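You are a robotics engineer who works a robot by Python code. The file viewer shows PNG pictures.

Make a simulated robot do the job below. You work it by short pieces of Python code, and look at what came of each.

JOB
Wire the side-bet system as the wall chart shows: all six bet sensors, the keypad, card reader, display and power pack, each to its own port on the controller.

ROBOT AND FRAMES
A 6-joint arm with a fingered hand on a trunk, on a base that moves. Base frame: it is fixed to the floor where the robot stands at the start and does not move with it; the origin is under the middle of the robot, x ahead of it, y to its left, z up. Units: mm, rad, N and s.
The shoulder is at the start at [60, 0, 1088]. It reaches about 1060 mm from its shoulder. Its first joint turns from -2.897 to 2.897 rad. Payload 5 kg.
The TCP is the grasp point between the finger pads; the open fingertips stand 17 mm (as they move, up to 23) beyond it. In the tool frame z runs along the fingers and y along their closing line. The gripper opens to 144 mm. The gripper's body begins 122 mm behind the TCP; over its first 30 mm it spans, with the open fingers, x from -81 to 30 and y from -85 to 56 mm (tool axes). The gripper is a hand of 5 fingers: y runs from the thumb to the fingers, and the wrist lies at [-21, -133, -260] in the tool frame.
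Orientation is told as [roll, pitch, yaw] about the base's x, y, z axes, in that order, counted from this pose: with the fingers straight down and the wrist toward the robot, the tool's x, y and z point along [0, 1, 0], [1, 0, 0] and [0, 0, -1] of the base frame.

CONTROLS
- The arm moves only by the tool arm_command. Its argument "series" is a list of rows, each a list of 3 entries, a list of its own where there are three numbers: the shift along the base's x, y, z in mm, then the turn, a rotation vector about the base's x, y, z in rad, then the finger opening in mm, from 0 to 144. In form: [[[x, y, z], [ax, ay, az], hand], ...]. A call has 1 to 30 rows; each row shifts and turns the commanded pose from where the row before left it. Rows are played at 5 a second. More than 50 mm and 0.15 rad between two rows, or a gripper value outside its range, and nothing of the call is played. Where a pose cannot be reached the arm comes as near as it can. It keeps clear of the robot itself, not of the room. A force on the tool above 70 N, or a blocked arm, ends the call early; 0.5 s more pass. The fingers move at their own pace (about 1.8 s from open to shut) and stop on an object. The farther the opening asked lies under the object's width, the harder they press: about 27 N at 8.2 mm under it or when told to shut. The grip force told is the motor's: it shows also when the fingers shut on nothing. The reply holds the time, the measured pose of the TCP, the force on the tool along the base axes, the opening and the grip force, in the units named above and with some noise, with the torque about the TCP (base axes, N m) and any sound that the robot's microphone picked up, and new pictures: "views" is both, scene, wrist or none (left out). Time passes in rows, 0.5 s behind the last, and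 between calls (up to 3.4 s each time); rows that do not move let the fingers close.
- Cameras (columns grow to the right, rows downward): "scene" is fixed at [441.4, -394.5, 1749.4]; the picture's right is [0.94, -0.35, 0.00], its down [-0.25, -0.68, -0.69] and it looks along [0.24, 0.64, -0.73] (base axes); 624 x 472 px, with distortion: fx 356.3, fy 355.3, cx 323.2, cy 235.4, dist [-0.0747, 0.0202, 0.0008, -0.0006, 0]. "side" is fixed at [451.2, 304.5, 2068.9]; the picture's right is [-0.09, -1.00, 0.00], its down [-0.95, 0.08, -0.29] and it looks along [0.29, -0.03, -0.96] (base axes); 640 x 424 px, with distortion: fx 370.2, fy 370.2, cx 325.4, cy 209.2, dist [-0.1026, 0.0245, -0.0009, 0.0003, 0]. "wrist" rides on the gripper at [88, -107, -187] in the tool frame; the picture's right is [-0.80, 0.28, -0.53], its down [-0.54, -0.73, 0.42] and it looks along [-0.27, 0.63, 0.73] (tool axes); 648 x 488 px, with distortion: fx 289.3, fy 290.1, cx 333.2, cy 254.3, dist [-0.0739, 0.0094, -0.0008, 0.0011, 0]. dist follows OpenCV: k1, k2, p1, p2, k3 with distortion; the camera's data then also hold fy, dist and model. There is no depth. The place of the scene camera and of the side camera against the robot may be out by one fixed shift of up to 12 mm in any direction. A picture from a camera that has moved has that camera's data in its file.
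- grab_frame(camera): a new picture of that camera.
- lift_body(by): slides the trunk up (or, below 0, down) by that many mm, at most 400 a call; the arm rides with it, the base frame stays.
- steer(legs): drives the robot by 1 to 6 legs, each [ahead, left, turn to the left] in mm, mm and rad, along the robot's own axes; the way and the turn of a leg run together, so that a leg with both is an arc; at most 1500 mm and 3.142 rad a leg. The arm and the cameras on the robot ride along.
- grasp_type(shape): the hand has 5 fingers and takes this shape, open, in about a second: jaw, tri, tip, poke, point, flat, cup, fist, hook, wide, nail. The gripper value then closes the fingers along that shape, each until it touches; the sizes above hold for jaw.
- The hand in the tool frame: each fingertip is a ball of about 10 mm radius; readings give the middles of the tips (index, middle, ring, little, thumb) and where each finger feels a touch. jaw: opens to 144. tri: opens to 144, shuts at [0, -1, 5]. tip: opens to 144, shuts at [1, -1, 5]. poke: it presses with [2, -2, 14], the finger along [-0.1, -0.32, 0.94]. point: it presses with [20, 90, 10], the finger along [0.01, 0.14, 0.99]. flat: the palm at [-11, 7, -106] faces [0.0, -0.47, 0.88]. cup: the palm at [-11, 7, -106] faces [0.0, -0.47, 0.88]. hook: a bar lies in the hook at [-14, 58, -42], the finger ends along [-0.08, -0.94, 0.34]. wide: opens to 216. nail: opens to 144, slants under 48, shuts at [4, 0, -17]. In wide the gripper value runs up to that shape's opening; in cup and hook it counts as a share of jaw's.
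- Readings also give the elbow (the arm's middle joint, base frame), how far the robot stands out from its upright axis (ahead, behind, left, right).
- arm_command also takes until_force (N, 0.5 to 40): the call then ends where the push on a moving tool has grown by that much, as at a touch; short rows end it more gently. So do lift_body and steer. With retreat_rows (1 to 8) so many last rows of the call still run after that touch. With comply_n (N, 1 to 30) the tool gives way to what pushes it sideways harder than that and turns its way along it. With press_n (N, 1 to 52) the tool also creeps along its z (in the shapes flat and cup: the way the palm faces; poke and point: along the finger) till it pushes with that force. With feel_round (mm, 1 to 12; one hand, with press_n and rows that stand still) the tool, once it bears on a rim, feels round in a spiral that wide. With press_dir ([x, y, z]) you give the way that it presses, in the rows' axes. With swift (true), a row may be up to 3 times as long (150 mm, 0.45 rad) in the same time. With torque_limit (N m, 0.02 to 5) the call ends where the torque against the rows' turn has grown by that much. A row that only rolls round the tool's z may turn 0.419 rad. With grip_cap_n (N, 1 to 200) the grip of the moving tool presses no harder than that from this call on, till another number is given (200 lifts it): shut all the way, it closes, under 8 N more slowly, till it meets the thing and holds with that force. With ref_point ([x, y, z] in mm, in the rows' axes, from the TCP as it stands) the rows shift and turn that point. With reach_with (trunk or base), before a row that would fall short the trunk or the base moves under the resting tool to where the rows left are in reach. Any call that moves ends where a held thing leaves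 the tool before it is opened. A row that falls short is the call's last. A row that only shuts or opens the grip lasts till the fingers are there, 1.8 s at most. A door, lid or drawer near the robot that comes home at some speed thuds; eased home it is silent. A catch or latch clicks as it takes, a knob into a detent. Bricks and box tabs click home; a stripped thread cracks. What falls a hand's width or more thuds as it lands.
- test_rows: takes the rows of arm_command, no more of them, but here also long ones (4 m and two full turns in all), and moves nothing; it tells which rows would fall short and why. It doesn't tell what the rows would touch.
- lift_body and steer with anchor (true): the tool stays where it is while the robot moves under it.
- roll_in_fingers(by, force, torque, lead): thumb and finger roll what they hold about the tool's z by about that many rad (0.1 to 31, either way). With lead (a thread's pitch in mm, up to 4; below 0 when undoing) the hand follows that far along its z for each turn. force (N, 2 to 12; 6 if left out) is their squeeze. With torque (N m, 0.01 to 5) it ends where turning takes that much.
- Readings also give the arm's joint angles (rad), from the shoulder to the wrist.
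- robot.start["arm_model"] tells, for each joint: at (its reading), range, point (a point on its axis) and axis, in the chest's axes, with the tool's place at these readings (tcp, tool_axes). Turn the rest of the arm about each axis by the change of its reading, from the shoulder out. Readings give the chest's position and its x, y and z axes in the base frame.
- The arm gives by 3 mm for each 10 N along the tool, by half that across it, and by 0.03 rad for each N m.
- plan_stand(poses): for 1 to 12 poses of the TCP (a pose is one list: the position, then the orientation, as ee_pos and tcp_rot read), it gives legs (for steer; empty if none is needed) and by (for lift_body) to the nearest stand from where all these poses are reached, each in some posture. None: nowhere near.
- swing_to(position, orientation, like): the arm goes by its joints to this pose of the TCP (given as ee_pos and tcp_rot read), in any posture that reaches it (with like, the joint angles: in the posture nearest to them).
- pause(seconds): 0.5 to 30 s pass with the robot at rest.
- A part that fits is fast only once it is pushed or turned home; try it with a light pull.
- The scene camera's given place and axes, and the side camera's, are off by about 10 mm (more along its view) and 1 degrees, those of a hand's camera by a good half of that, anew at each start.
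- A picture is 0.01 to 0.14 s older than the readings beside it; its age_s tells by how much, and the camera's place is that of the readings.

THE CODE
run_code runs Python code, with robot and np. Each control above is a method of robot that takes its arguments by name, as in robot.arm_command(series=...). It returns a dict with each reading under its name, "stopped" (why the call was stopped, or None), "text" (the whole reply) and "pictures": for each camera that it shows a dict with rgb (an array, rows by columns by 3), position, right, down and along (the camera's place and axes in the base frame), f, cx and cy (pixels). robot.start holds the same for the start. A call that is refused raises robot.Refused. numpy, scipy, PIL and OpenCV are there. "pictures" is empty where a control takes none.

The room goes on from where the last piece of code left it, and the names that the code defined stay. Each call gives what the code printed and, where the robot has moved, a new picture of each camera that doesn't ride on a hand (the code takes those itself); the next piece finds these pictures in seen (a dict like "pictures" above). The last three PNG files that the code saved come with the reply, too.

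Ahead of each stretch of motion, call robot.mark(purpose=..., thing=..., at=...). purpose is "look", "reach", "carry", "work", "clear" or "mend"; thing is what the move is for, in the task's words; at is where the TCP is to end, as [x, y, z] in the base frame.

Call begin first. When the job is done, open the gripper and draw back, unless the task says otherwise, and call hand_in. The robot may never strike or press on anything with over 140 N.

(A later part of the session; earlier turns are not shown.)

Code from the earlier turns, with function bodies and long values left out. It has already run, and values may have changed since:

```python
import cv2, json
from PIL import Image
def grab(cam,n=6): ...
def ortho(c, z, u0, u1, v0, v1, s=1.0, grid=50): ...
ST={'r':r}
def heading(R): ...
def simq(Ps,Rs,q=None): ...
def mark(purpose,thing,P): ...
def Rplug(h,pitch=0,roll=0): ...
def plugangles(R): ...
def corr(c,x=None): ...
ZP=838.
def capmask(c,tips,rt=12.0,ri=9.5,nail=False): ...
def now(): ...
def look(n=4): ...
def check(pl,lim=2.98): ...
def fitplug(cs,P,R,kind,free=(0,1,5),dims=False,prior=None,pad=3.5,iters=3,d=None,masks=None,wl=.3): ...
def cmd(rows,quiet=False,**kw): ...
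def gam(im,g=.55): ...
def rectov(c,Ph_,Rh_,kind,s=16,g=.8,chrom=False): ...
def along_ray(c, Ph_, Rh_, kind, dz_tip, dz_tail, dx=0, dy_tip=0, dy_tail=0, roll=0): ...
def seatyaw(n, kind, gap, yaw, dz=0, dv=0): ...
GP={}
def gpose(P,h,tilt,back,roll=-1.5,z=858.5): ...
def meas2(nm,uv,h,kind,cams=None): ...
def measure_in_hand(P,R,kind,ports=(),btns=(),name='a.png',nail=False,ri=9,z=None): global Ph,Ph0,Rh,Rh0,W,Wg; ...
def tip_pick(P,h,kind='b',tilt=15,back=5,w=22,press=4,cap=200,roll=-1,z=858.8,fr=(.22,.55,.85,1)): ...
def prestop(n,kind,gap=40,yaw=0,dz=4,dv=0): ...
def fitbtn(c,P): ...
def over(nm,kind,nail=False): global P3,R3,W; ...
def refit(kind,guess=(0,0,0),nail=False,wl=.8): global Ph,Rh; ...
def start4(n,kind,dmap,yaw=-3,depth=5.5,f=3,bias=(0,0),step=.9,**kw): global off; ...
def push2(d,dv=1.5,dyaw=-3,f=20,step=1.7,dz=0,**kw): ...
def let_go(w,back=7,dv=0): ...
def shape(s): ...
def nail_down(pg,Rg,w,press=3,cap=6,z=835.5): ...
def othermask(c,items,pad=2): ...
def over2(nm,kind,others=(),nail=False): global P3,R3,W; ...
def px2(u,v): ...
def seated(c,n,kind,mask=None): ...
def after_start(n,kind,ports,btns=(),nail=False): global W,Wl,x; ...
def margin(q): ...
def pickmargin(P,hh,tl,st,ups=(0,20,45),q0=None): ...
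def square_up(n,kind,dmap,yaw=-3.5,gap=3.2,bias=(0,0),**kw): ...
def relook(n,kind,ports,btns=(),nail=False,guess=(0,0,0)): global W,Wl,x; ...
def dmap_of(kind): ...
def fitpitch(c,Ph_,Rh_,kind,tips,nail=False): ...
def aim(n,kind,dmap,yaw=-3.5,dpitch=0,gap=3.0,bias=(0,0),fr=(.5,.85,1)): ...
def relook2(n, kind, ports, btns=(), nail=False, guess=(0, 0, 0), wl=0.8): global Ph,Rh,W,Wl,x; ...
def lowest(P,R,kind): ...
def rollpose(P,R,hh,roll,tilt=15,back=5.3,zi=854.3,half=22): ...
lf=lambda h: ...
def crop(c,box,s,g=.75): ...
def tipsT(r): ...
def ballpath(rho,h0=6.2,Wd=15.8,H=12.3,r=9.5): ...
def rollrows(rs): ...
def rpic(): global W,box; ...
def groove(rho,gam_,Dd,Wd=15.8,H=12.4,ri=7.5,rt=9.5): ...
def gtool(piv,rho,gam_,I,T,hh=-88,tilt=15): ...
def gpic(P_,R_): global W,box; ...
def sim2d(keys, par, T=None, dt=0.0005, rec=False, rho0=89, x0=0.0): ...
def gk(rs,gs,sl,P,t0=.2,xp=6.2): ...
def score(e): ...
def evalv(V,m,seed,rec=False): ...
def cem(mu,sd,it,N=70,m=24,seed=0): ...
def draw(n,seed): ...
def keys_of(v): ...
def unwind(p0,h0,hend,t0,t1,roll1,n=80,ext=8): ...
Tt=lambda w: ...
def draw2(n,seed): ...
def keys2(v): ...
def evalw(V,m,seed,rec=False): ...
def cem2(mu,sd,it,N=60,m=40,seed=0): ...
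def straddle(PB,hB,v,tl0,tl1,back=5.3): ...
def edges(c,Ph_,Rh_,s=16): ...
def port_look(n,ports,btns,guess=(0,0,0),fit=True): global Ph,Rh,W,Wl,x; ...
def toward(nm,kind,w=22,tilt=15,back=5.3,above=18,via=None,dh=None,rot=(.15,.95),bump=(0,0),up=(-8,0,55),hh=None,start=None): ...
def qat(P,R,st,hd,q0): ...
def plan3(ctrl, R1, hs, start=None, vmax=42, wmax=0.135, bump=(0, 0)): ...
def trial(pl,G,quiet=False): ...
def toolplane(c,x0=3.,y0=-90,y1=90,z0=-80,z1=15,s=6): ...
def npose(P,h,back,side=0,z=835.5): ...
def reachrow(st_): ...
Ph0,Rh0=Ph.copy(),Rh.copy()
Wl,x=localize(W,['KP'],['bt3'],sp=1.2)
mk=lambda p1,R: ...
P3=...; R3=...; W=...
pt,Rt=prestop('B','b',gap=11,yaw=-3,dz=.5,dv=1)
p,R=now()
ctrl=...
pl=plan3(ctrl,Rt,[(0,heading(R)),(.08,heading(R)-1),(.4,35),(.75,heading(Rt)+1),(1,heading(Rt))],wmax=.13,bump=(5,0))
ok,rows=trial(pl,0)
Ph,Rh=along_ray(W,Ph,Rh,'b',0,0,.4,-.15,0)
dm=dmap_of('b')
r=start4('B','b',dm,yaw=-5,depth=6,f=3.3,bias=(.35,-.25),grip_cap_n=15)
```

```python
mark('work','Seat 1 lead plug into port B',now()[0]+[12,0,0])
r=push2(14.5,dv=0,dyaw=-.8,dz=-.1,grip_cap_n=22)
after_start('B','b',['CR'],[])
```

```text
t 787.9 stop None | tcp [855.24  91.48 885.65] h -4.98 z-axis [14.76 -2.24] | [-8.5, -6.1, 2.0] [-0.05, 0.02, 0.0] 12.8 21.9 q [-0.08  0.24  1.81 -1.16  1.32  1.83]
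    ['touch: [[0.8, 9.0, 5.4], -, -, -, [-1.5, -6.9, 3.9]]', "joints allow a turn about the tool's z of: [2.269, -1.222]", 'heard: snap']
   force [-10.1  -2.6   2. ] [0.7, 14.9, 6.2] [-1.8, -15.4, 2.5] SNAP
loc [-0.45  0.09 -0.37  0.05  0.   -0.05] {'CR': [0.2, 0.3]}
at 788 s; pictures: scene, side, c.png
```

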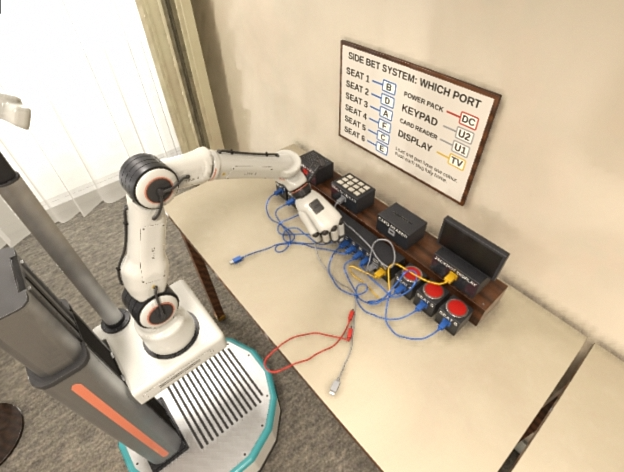

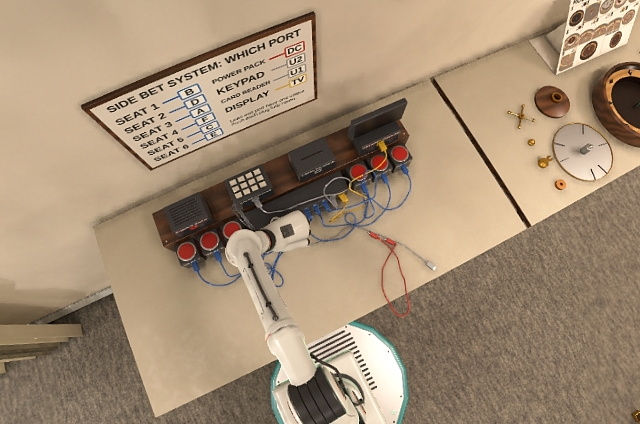

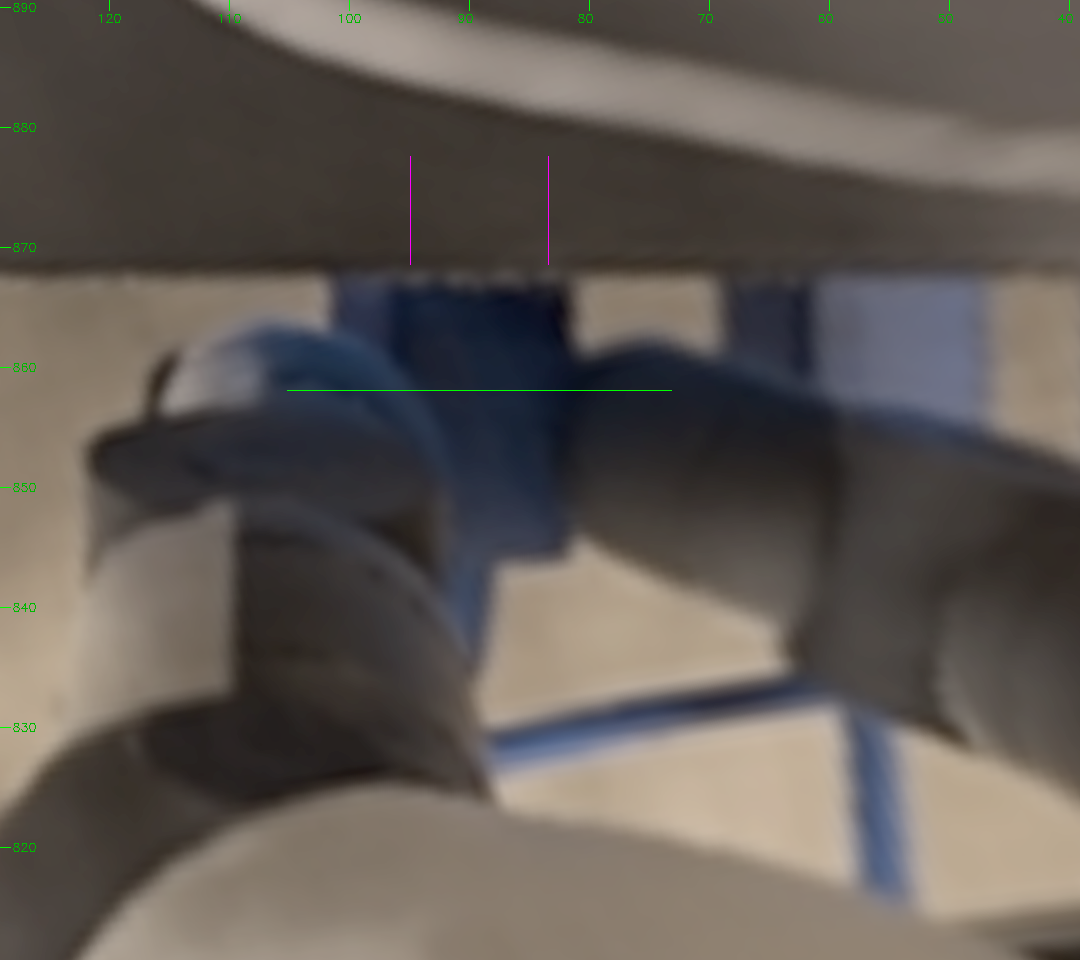

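```python
S=corr(grab('scene',8)); D=corr(grab('side',8)); print(meas2('b4b',[563,255],172.5,'b',[S]).shape); GP['b4b']=(np.array([564.,255.3,850.3]),Rplug(172.3))
p,R=now(); st0=(p+[-6,2,0],R)
kw_=dict(back=10.7,bump=(14,0),up=(-25,0,70),rot=(.12,.95),via=[np.array([690,210,925.])])
pl,pg=toward('b4b','b',start=st0,**kw_); check(pl)
ok,rows=trial((np.vstack([p,pl[0],pg]),np.concatenate([[R],pl[1],[pl[1][-1]]])),21)
print(np.c_[pl[0].round(0),[round(heading(x)) for x in pl[1]],simq(pl[0],pl[1])[0].round(2)])
```

```text
b4b [563.3 253.1 850.3] [171.9  -0.    0. ] 0.88
(360, 360, 3)
rows 25 maxerr 0.0 max dq 0.28 qmax [0.28 0.24 2.23 0.22 1.7  1.83] qmin [-0.12 -0.31  1.81 -1.16  0.81 -2.33] end [ 0.24 -0.08  2.21  0.14  1.67 -2.33]
   test: every row is in reach
[[849.    93.   886.    -5.    -0.08   0.24   1.81  -1.16   1.32   1.83]
 [841.    96.   900.    -5.    -0.09   0.19   1.84  -1.16   1.34   1.81]
 [817.   109.   918.    -4.    -0.12   0.1    1.9   -1.16   1.36   1.78]
 [797.   123.   924.     4.    -0.11  -0.01   2.    -1.09   1.25   1.7 ]
 [782.   132.   927.    12.    -0.09  -0.1    2.08  -1.01   1.13   1.58]
 [770.   141.   929.    19.    -0.05  -0.17   2.14  -0.9    1.02   1.43]
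 [758.   148.   930.    27.    -0.01  -0.23   2.18  -0.77   0.92   1.24]
 [747.   156.   930.    34.     0.04  -0.27   2.2   -0.61   0.86   1.  ]
 [737.   163.   930.    42.     0.09  -0.3    2.22  -0.44   0.82   0.73]
 [726.   170.   930.    50.     0.13  -0.31   2.23  -0.28   0.81   0.45]
 [716.   176.   930.    58.     0.18  -0.31   2.23  -0.13   0.84   0.18]
 [706.   182.   929.    66.     0.21  -0.3    2.22  -0.02   0.88  -0.08]
 [697.   189.   929.    74.     0.23  -0.3    2.21   0.06   0.94  -0.31]
 [687.   195.   928.    82.     0.25  -0.28   2.2    0.12   1.    -0.52]
 [677.   201.   927.    90.     0.27  -0.27   2.2    0.16   1.06  -0.72]
 [668.   206.   926.    98.     0.27  -0.26   2.19   0.18   1.12  -0.9 ]
 [658.   212.   924.   107.     0.28  -0.25   2.19   0.2    1.19  -1.08]
 [649.   218.   923.   115.     0.28  -0.23   2.18   0.21   1.25  -1.25]
 [639.   223.   921.   123.     0.28  -0.22   2.18   0.22   1.32  -1.42]
 [630.   228.   919.   132.     0.28  -0.21   2.18   0.22   1.39  -1.58]
 [620.   234.   916.   140.     0.28  -0.19   2.18   0.21   1.46  -1.75]
 [611.   239.   913.   149.     0.27  -0.17   2.17   0.19   1.53  -1.91]
 [601.   244.   909.   157.     0.27  -0.15   2.17   0.17   1.6   -2.06]
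 [590.   249.   902.   166.     0.25  -0.12   2.17   0.14   1.67  -2.21]
 [580.   254.   891.   172.     0.24  -0.09   2.18   0.12   1.7   -2.32]
 [577.   255.   877.   172.     0.24  -0.08   2.21   0.14   1.67  -2.33]]
at 788 s; pictures: scene, side
```

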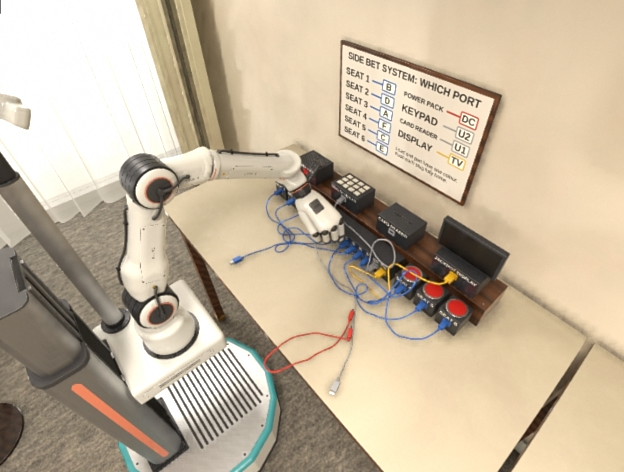

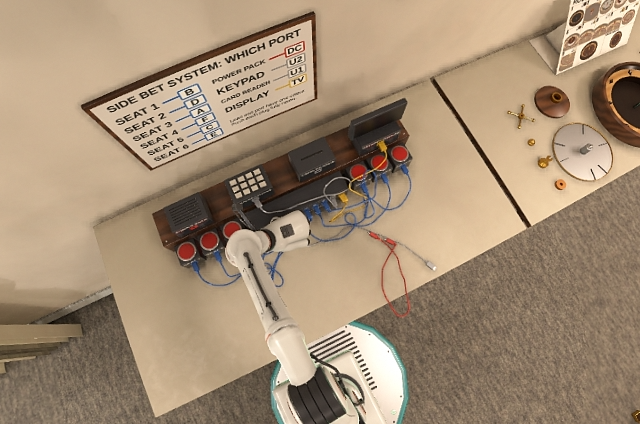

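```python
let_go(17.5,back=6,dv=1.5)
pl,pg=toward('b4b','b',**kw_); ok,rows=trial(pl,[17.5]*5+[21]*(len(pl[0])-5))
if ok:
    mark('reach','Seat 3 lead plug for port A',pg); r=cmd(rows); over2('b4b','b')
    S=corr(grab('scene',6)); D=corr(grab('side',6))
    Image.fromarray(np.vstack([gam(ortho(c,ZP+5,640,900,-20,440,2.4),.8) for c in (S,D)])).save('b.png')
```

```text
t 789.0 stop None | tcp [849.84  93.05 885.41] h -4.94 z-axis [14.76 -2.23] | [1.3, -0.5, 1.7] [-0.03, -0.04, 0.05] 16.5 0.1 q [-0.08  0.23  1.82 -1.16  1.31  1.83]
    ['touch: [[0.5, 18.1, 4.6], -, -, -, -]', "joints allow a turn about the tool's z of: [2.269, -1.222]"]
   test: every row is in reach
t 794.5 stop None | tcp [577.3  255.49 876.77] h 172.34 z-axis [-14.61   2.99] | [0.0, 0.1, -0.1] [-0.03, -0.04, 0.03] 20.6 0.0 q [ 0.24 -0.07  2.2   0.14  1.68 -2.34]
    ["joints allow a turn about the tool's z of: [1.047, -0.698]"]
over [564.7  255.84 849.96] [171.29  -0.     0.  ] 1.1
at 794 s; pictures: scene, side, c.png, a.png, b.png
```

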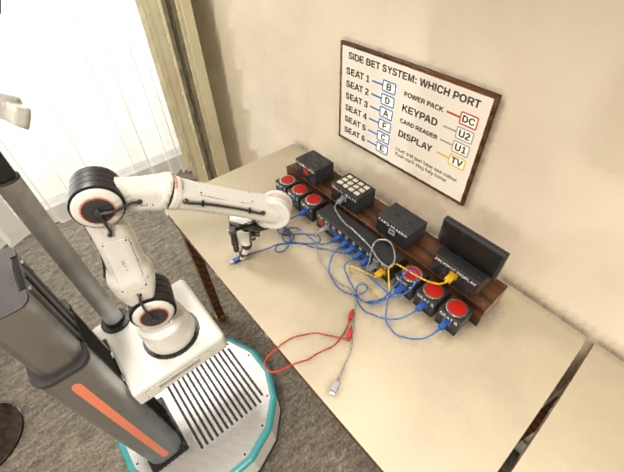

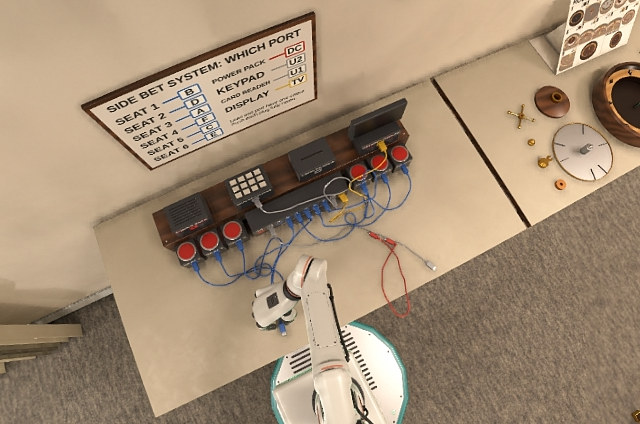

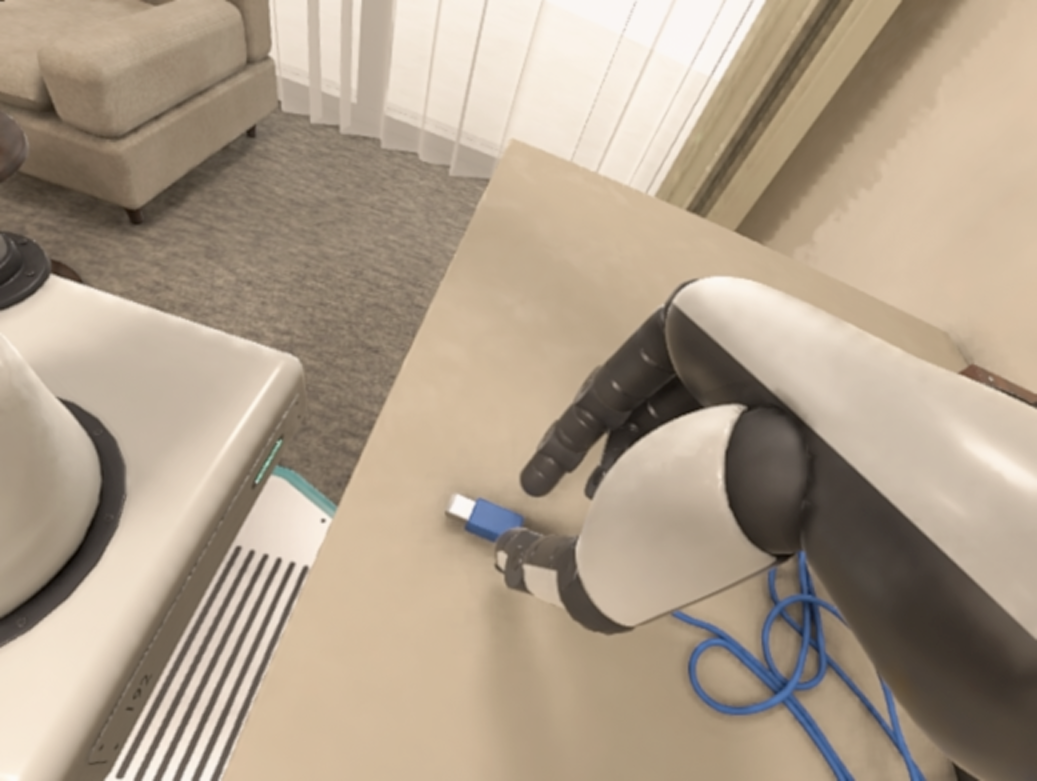

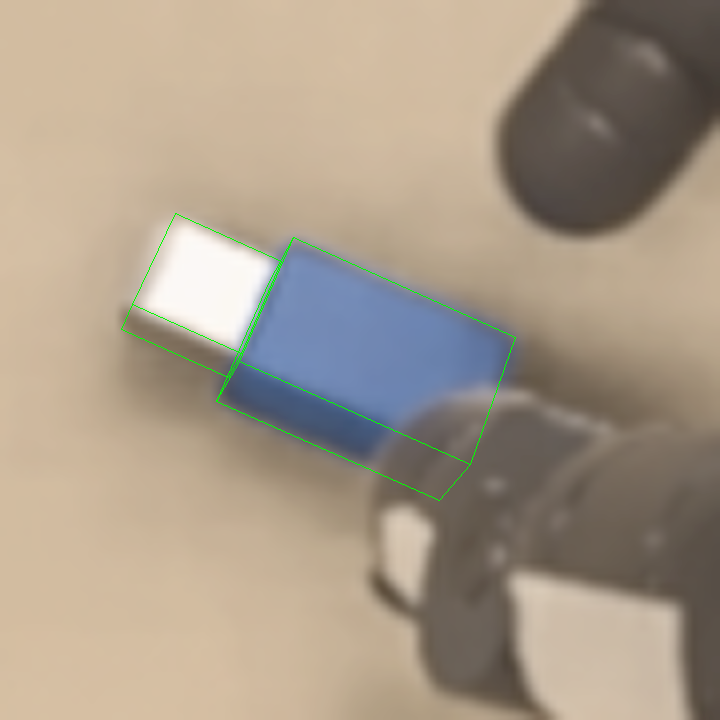

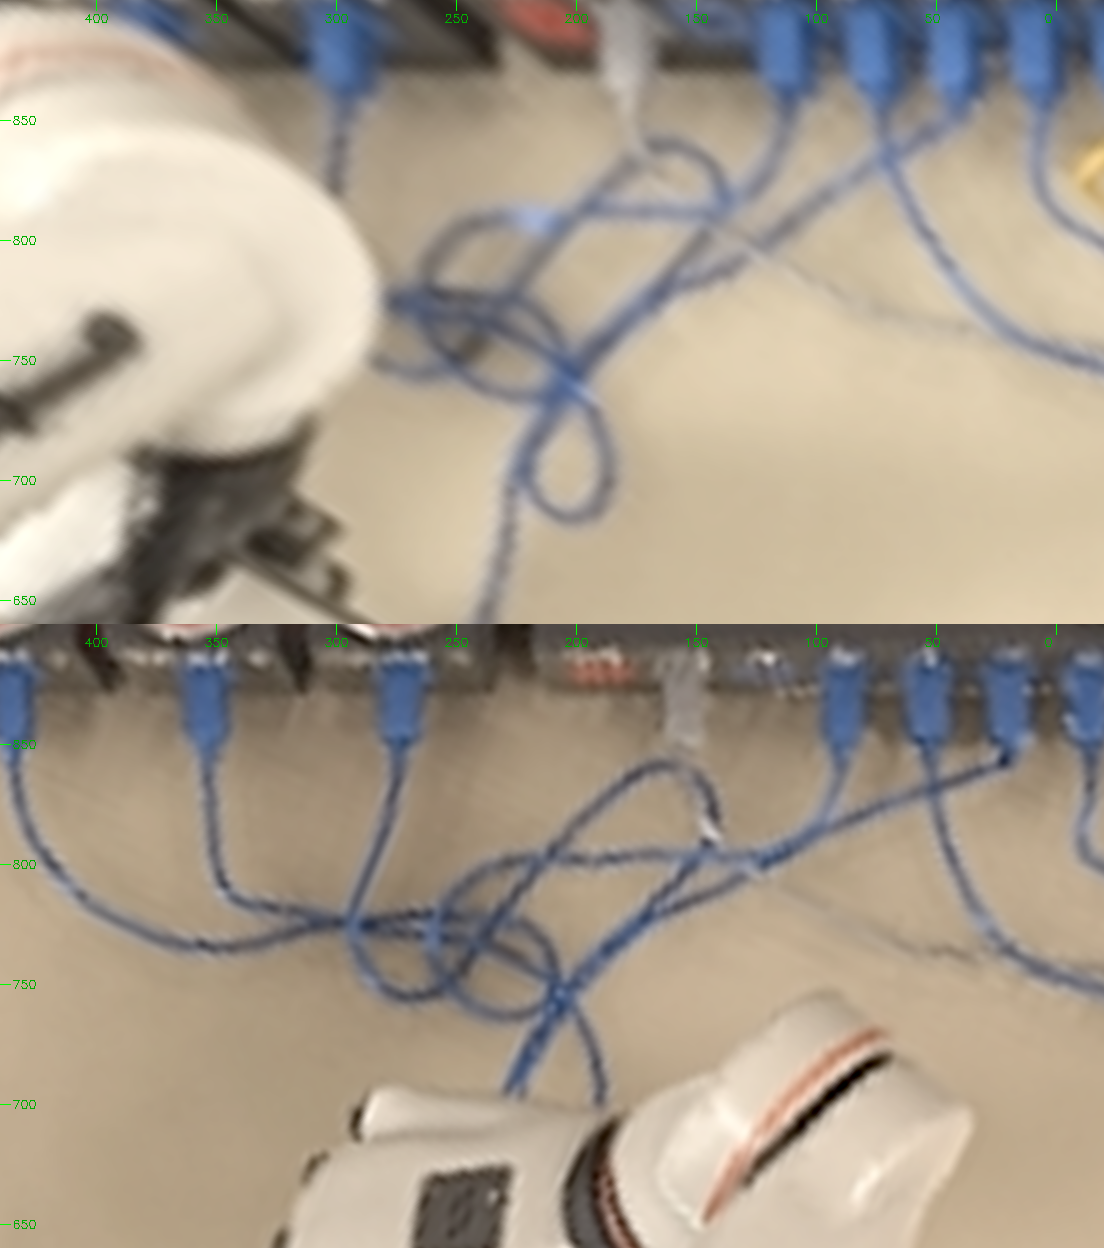

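```python
hP=plugangles(R3)[0]; pg,Rg=gpose(P3,hP,15,10.7,-1,858.8)
mark('reach','Seat 3 lead plug for port A',pg)
r=tip_pick(P3,hP,back=10.7,w=21)
measure_in_hand(P3,R3,'b')
print(ST['r']['touch'],ST['r']['grip_force'],ST['r']['gripper_width'])
print({k:[int(x) for x in v] for k,v in edges(W,Ph,Rh).items()})
for k in (0,4): print('ball in plug frame',(Rh.T@(np.array(ST['r']['fingertips'][k])-Ph)).round(1))
```

```text
t 795.8 stop None | tcp [577.48 255.4  858.9 ] h 171.38 z-axis [-14.64   3.26] | [-0.3, -0.2, 0.2] [0.0, -0.02, 0.01] 20.6 0.1 q [ 0.24 -0.05  2.23  0.17  1.62 -2.33]
    ["joints allow a turn about the tool's z of: [1.047, -0.698]"]
t 797.5 stop None | tcp [577.55 255.27 857.26] h 171.38 z-axis [-14.66   3.24] | [0.9, -1.4, 3.6] [-0.1, -0.02, -0.03] 10.5 26.7 q [ 0.24 -0.05  2.23  0.17  1.61 -2.33]
    ['mean force: [0.08, -0.86, 2.46]', 'touch: [[0.7, 7.6, 4.6], -, -, -, [-0.8, -11.0, 4.9]]', "joints allow a turn about the tool's z of: [1.047, -0.698]"]
[1.5, 12.9, 5.6] [0.0, -17.3, 4.2] [ 0.3 -1.6  3.6] true [577.72 254.89 857.97] read [577.82 254.83 858.3 ]
plug [564.74 255.31 849.96] [173.25  -0.     0.  ] 1.2 Ph [10.34 -1.7  11.1 ] yaw in hand 1.9
[[0.7, 7.6, 4.6], None, None, None, [-0.8, -11.0, 4.9]] 26.7 10.5
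{'front': [258, 258, 260, 268, 268, 267, 266, 264], 'left': [189, 188, 188], 'right': [524, 526, 528, 526]}
ball in plug frame [-10.5 -14.2   3.2]
ball in plug frame [-11.2  16.1   3.7]
at 798 s; pictures: scene, side, a.png
```

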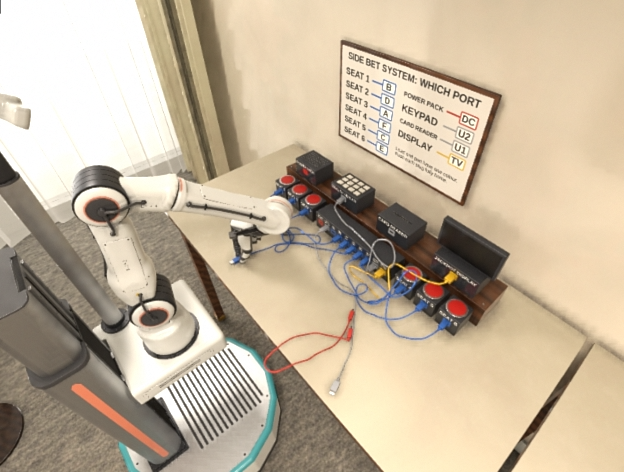

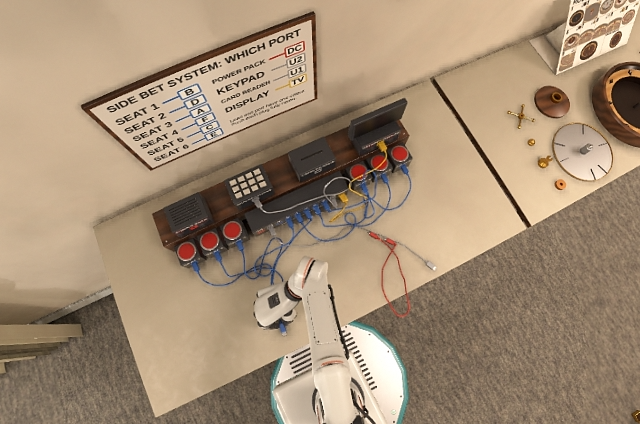

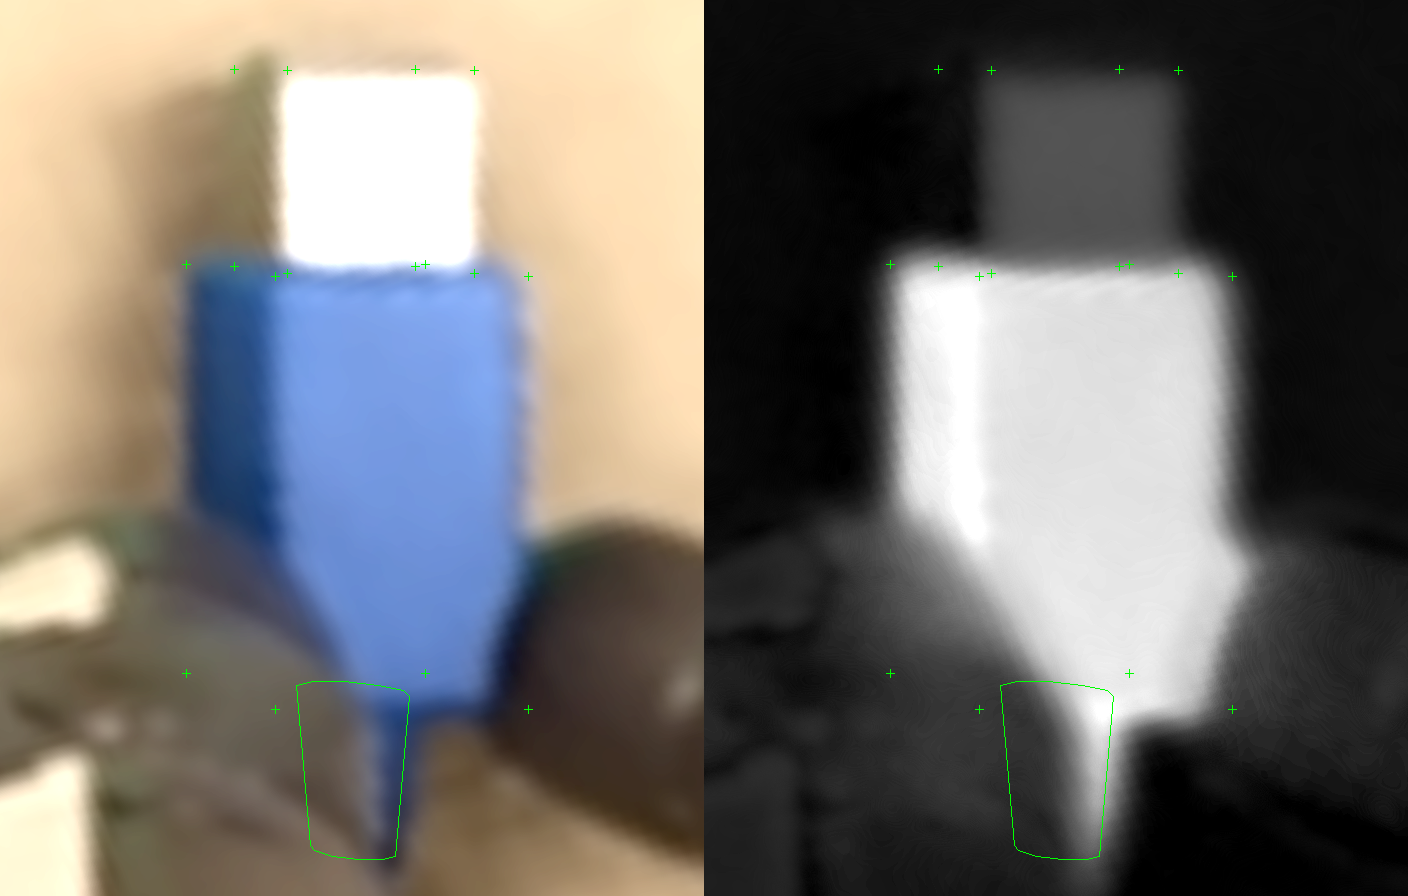

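```python
pt,Rt=prestop('A','b',gap=12,yaw=1.5,dz=1,dv=1); p,R=now(); print(pt,heading(Rt))
ctrl=[p+[0,3,45],np.array([590,345,925.]),np.array([720,340,950.]),np.array([735,150,945.]),pt+[-55,2,32],pt+[-22,0,5],pt]
pl=plan3(ctrl,Rt,[(0,heading(R)),(.05,heading(R)-1),(.33,92),(.7,8),(.85,heading(Rt)+.5),(1,heading(Rt))],wmax=.13,bump=(13,0)); check(pl); ok,rows=trial(pl,0)
print(np.c_[pl[0].round(0),[round(heading(x)) for x in pl[1]],simq(pl[0],pl[1])[0].round(2)])
```

```text
[821.11 120.97 887.44] -0.3477637224299459
rows 27 maxerr 0.0 max dq 0.22 qmax [0.24 0.13 2.31 0.28 1.63 1.85] qmin [-0.2  -0.42  1.95 -1.16  0.85 -2.33] end [-0.13  0.13  1.95 -1.16  1.27  1.85]
   test: every row is in reach
[[578.   255.   857.   171.     0.24  -0.05   2.23   0.17   1.61  -2.33]
 [579.   260.   872.   170.     0.23  -0.08   2.22   0.17   1.63  -2.3 ]
 [583.   269.   885.   164.     0.21  -0.13   2.23   0.2    1.59  -2.16]
 [588.   276.   892.   157.     0.2   -0.18   2.25   0.24   1.52  -2.  ]
 [593.   281.   898.   150.     0.18  -0.23   2.27   0.26   1.44  -1.84]
 [598.   284.   902.   142.     0.16  -0.26   2.28   0.28   1.37  -1.67]
 [603.   287.   906.   135.     0.14  -0.3    2.29   0.28   1.3   -1.5 ]
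 [609.   289.   910.   127.     0.12  -0.32   2.3    0.27   1.23  -1.33]
 [615.   291.   913.   120.     0.1   -0.35   2.3    0.26   1.17  -1.16]
 [622.   291.   916.   112.     0.08  -0.37   2.31   0.23   1.11  -0.98]
 [629.   291.   919.   105.     0.06  -0.39   2.31   0.2    1.06  -0.8 ]
 [638.   289.   922.    98.     0.04  -0.4    2.31   0.15   1.01  -0.61]
 [648.   285.   925.    91.     0.03  -0.41   2.31   0.1    0.97  -0.42]
 [658.   280.   928.    83.     0.01  -0.41   2.31   0.03   0.93  -0.23]
 [668.   274.   930.    76.    -0.01  -0.42   2.31  -0.05   0.89  -0.03]
 [677.   266.   931.    69.    -0.03  -0.42   2.31  -0.14   0.87   0.17]
 [686.   258.   932.    62.    -0.05  -0.42   2.31  -0.25   0.85   0.39]
 [695.   248.   932.    55.    -0.07  -0.41   2.3   -0.38   0.85   0.61]
 [703.   238.   933.    48.    -0.1   -0.4    2.3   -0.5    0.87   0.82]
 [712.   228.   932.    42.    -0.13  -0.38   2.29  -0.63   0.9    1.02]
 [720.   216.   931.    35.    -0.16  -0.35   2.27  -0.76   0.95   1.21]
 [729.   204.   930.    28.    -0.18  -0.31   2.25  -0.86   1.02   1.37]
 [738.   190.   928.    21.    -0.19  -0.26   2.22  -0.96   1.09   1.51]
 [748.   175.   925.    15.    -0.2   -0.2    2.18  -1.04   1.17   1.63]
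 [762.   156.   919.     8.    -0.19  -0.12   2.12  -1.1    1.23   1.72]
 [784.   132.   907.     2.    -0.16  -0.01   2.05  -1.15   1.29   1.81]
 [808.   122.   893.     0.    -0.14   0.08   1.98  -1.16   1.27   1.85]
 [821.   121.   887.     0.    -0.13   0.13   1.95  -1.16   1.27   1.85]]
at 798 s; pictures: scene, side
```

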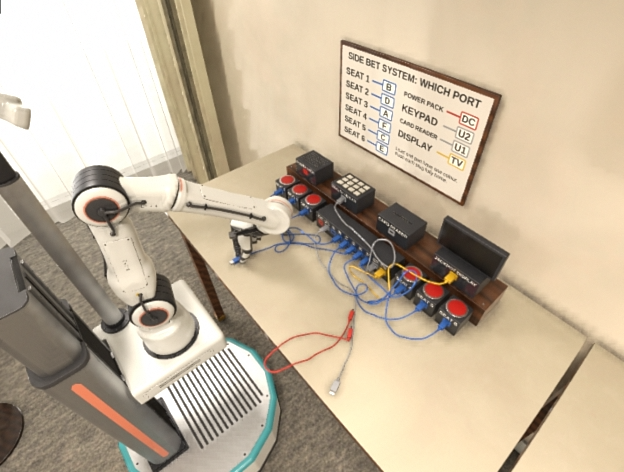

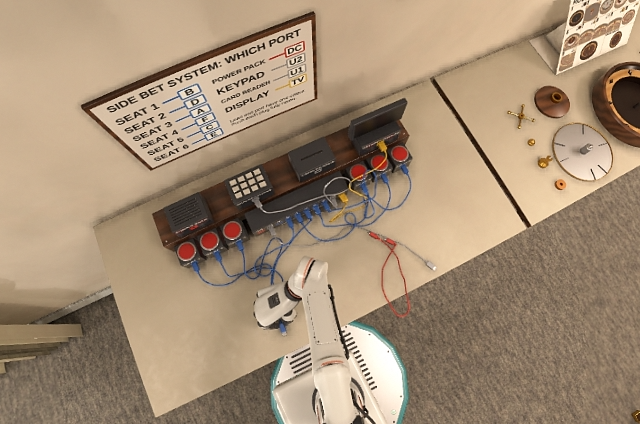

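```python
if ok:
    mark('carry','Seat 3 lead plug to port A',pt); r=cmd(rows)
    W=look(12); Image.fromarray(np.hstack([rectov(W,Ph,Rh,'b'),rectov(W,Ph,Rh,'b',chrom=True)])).save('a.png'); print(r['fingertips'][0],r['fingertips'][4])
    Image.fromarray(cv2.resize(gam(W['rgb'],.8),None,fx=1.8,fy=1.8,interpolation=cv2.INTER_CUBIC)).save('c.png')
    S=corr(grab('scene',6)); D=corr(grab('side',6))
    Image.fromarray(np.vstack([gam(ortho(c,ZP+5,640,900,-20,440,2.4),.8) for c in (S,D)])).save('b.png')
```

```text
t 803.4 stop None | tcp [821.23 120.71 886.85] h -0.34 z-axis [15.05 -1.01] | [-0.5, 0.7, -0.9] [0.02, -0.07, 0.03] 9.2 13.3 q [-0.13  0.13  1.95 -1.16  1.27  1.85]
    ['touch: [[4.6, 7.3, 6.4], -, -, -, [1.7, -9.3, 3.8]]', "joints allow a turn about the tool's z of: [2.443, -1.222]"]
[5.4, 13.7, 5.7] [1.8, -15.5, 3.9]
at 804 s; pictures: scene, side, a.png, c.png, b.png
```

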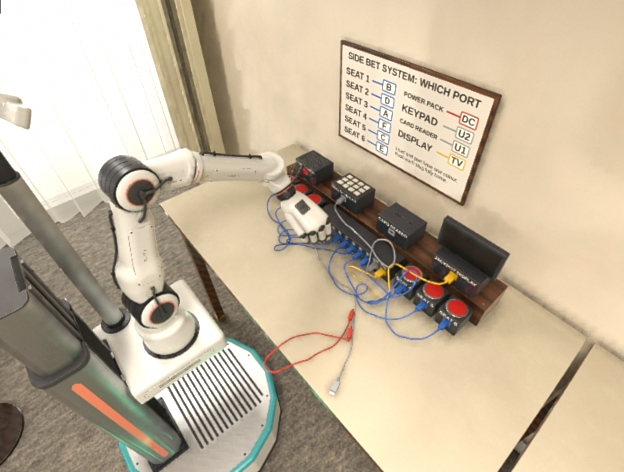

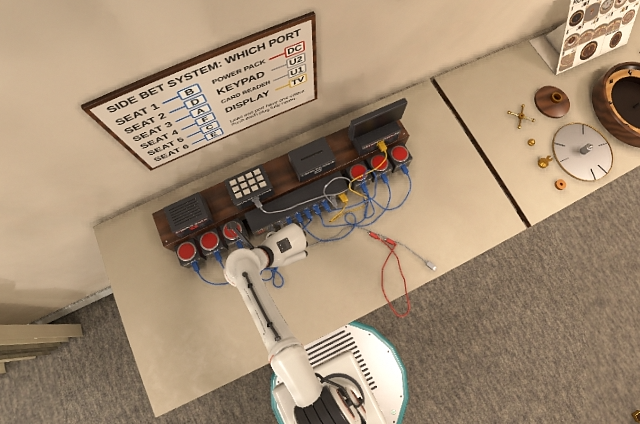

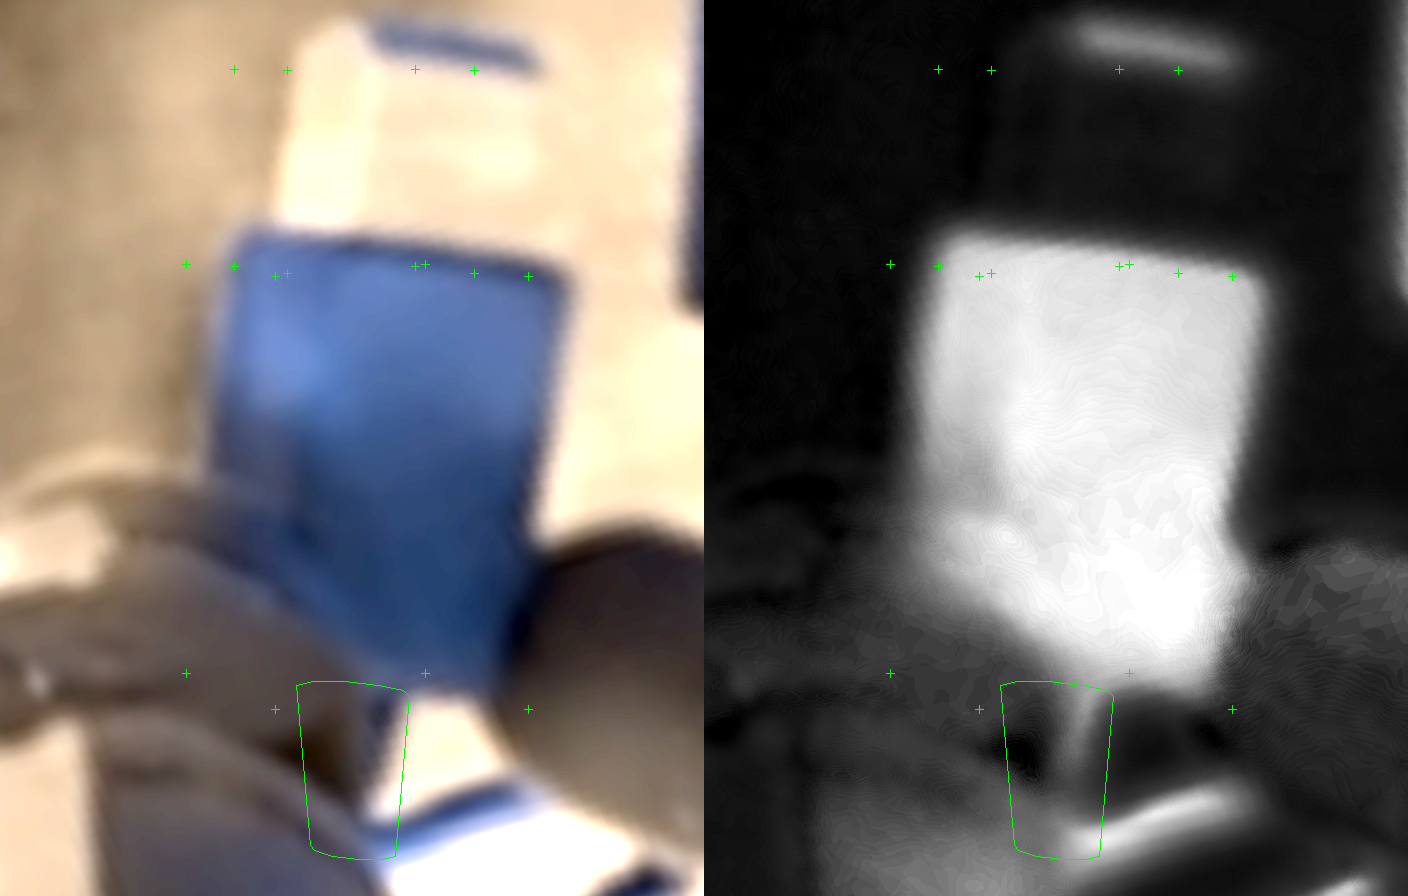

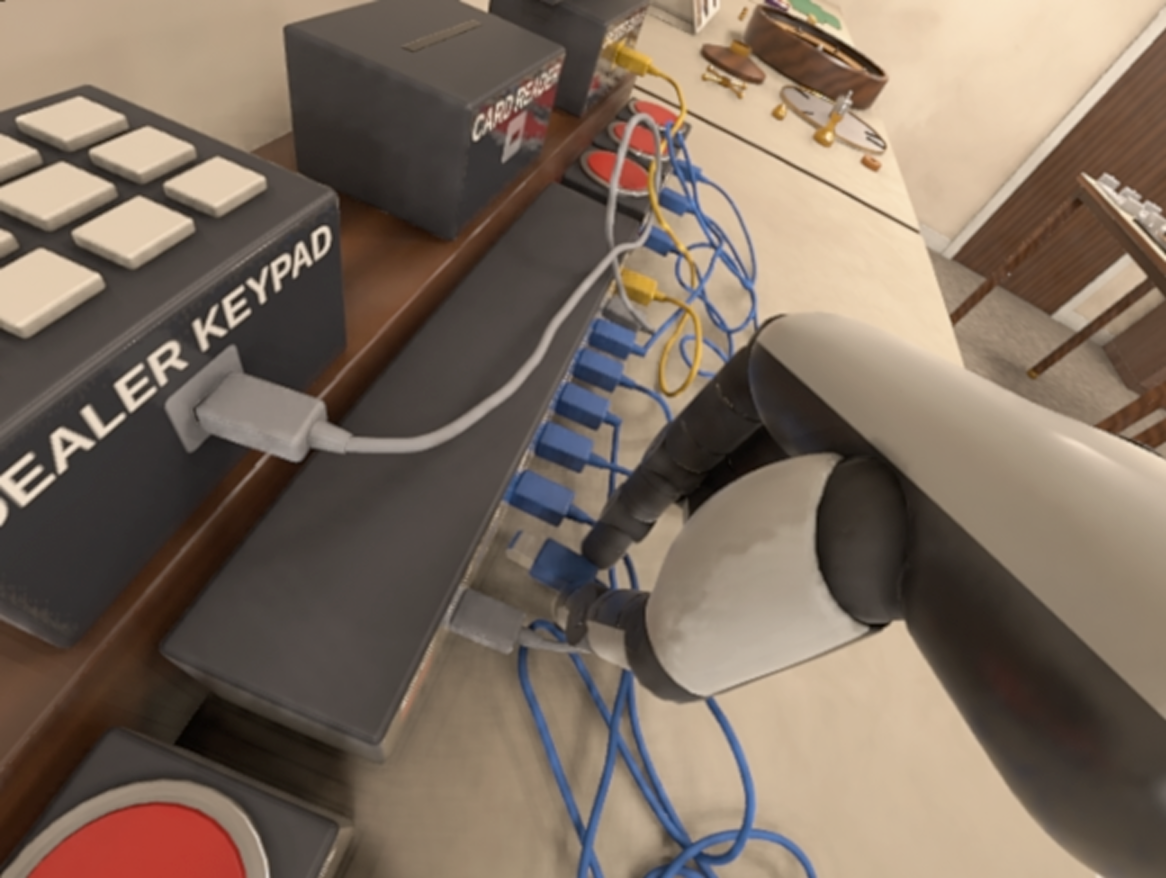

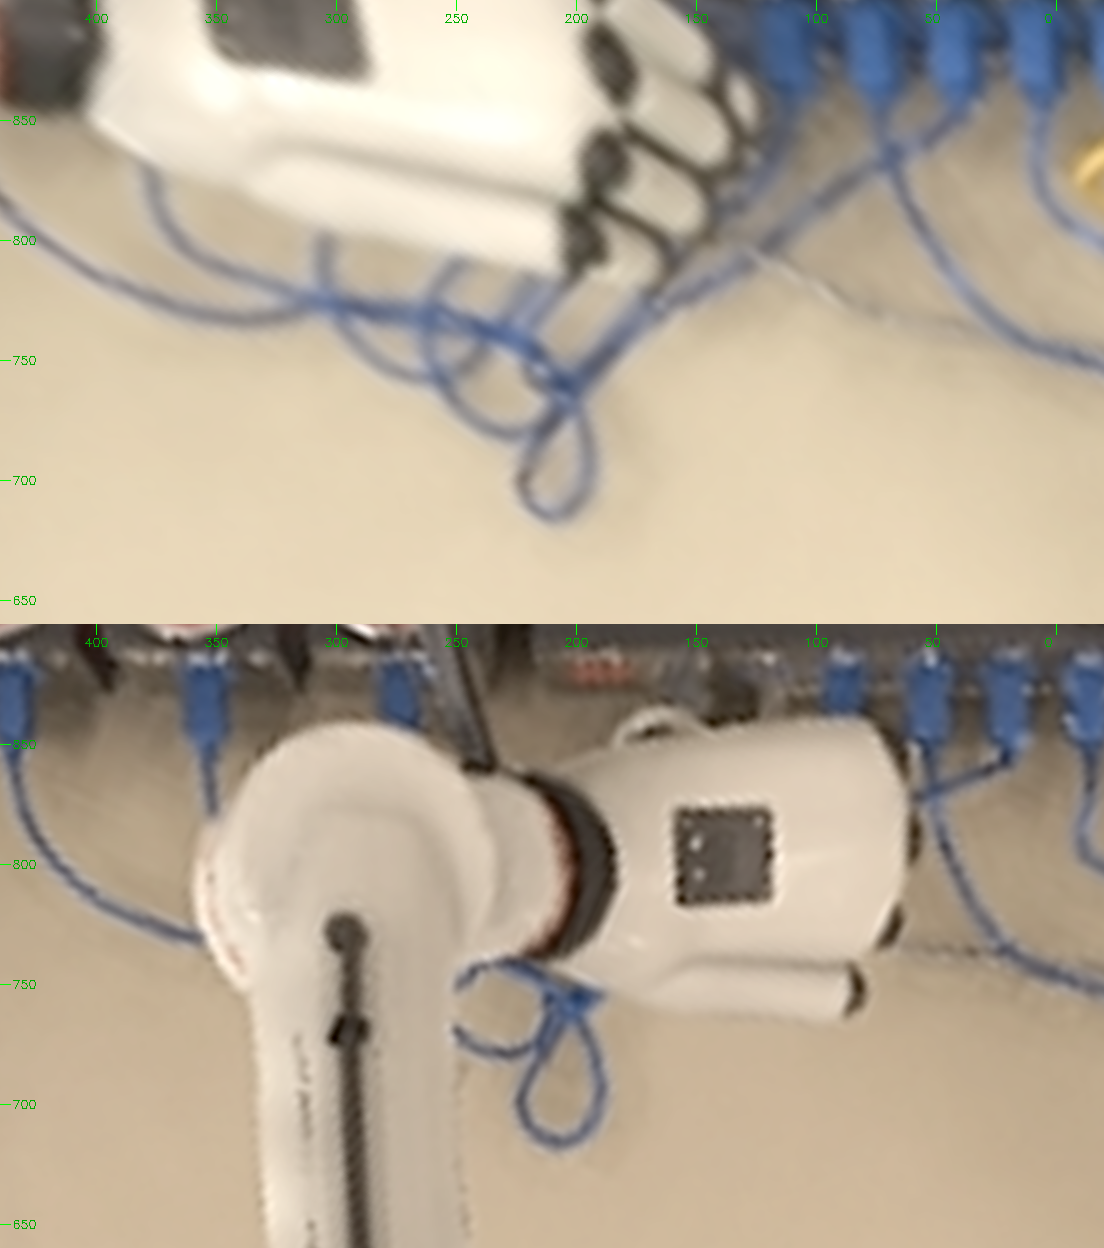

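```python
W=look(30); Ph1,Rh1=along_ray(W,Ph0,Rh0,'b',0,0,1.6,-4.6,1.4)
ims=[]
for ro in (0,7):
    a_,b_=along_ray(W,Ph1,Rh1,'b',0,0,0,0,0,roll=ro); ims.append(rectov(W,a_,b_,'b'))
Image.fromarray(np.hstack(ims)).save('a.png')
Image.fromarray(crop(W,(275,280,345,345),14,.7)).save('b.png')
```

```text
at 804 s; pictures: a.png, b.png
```

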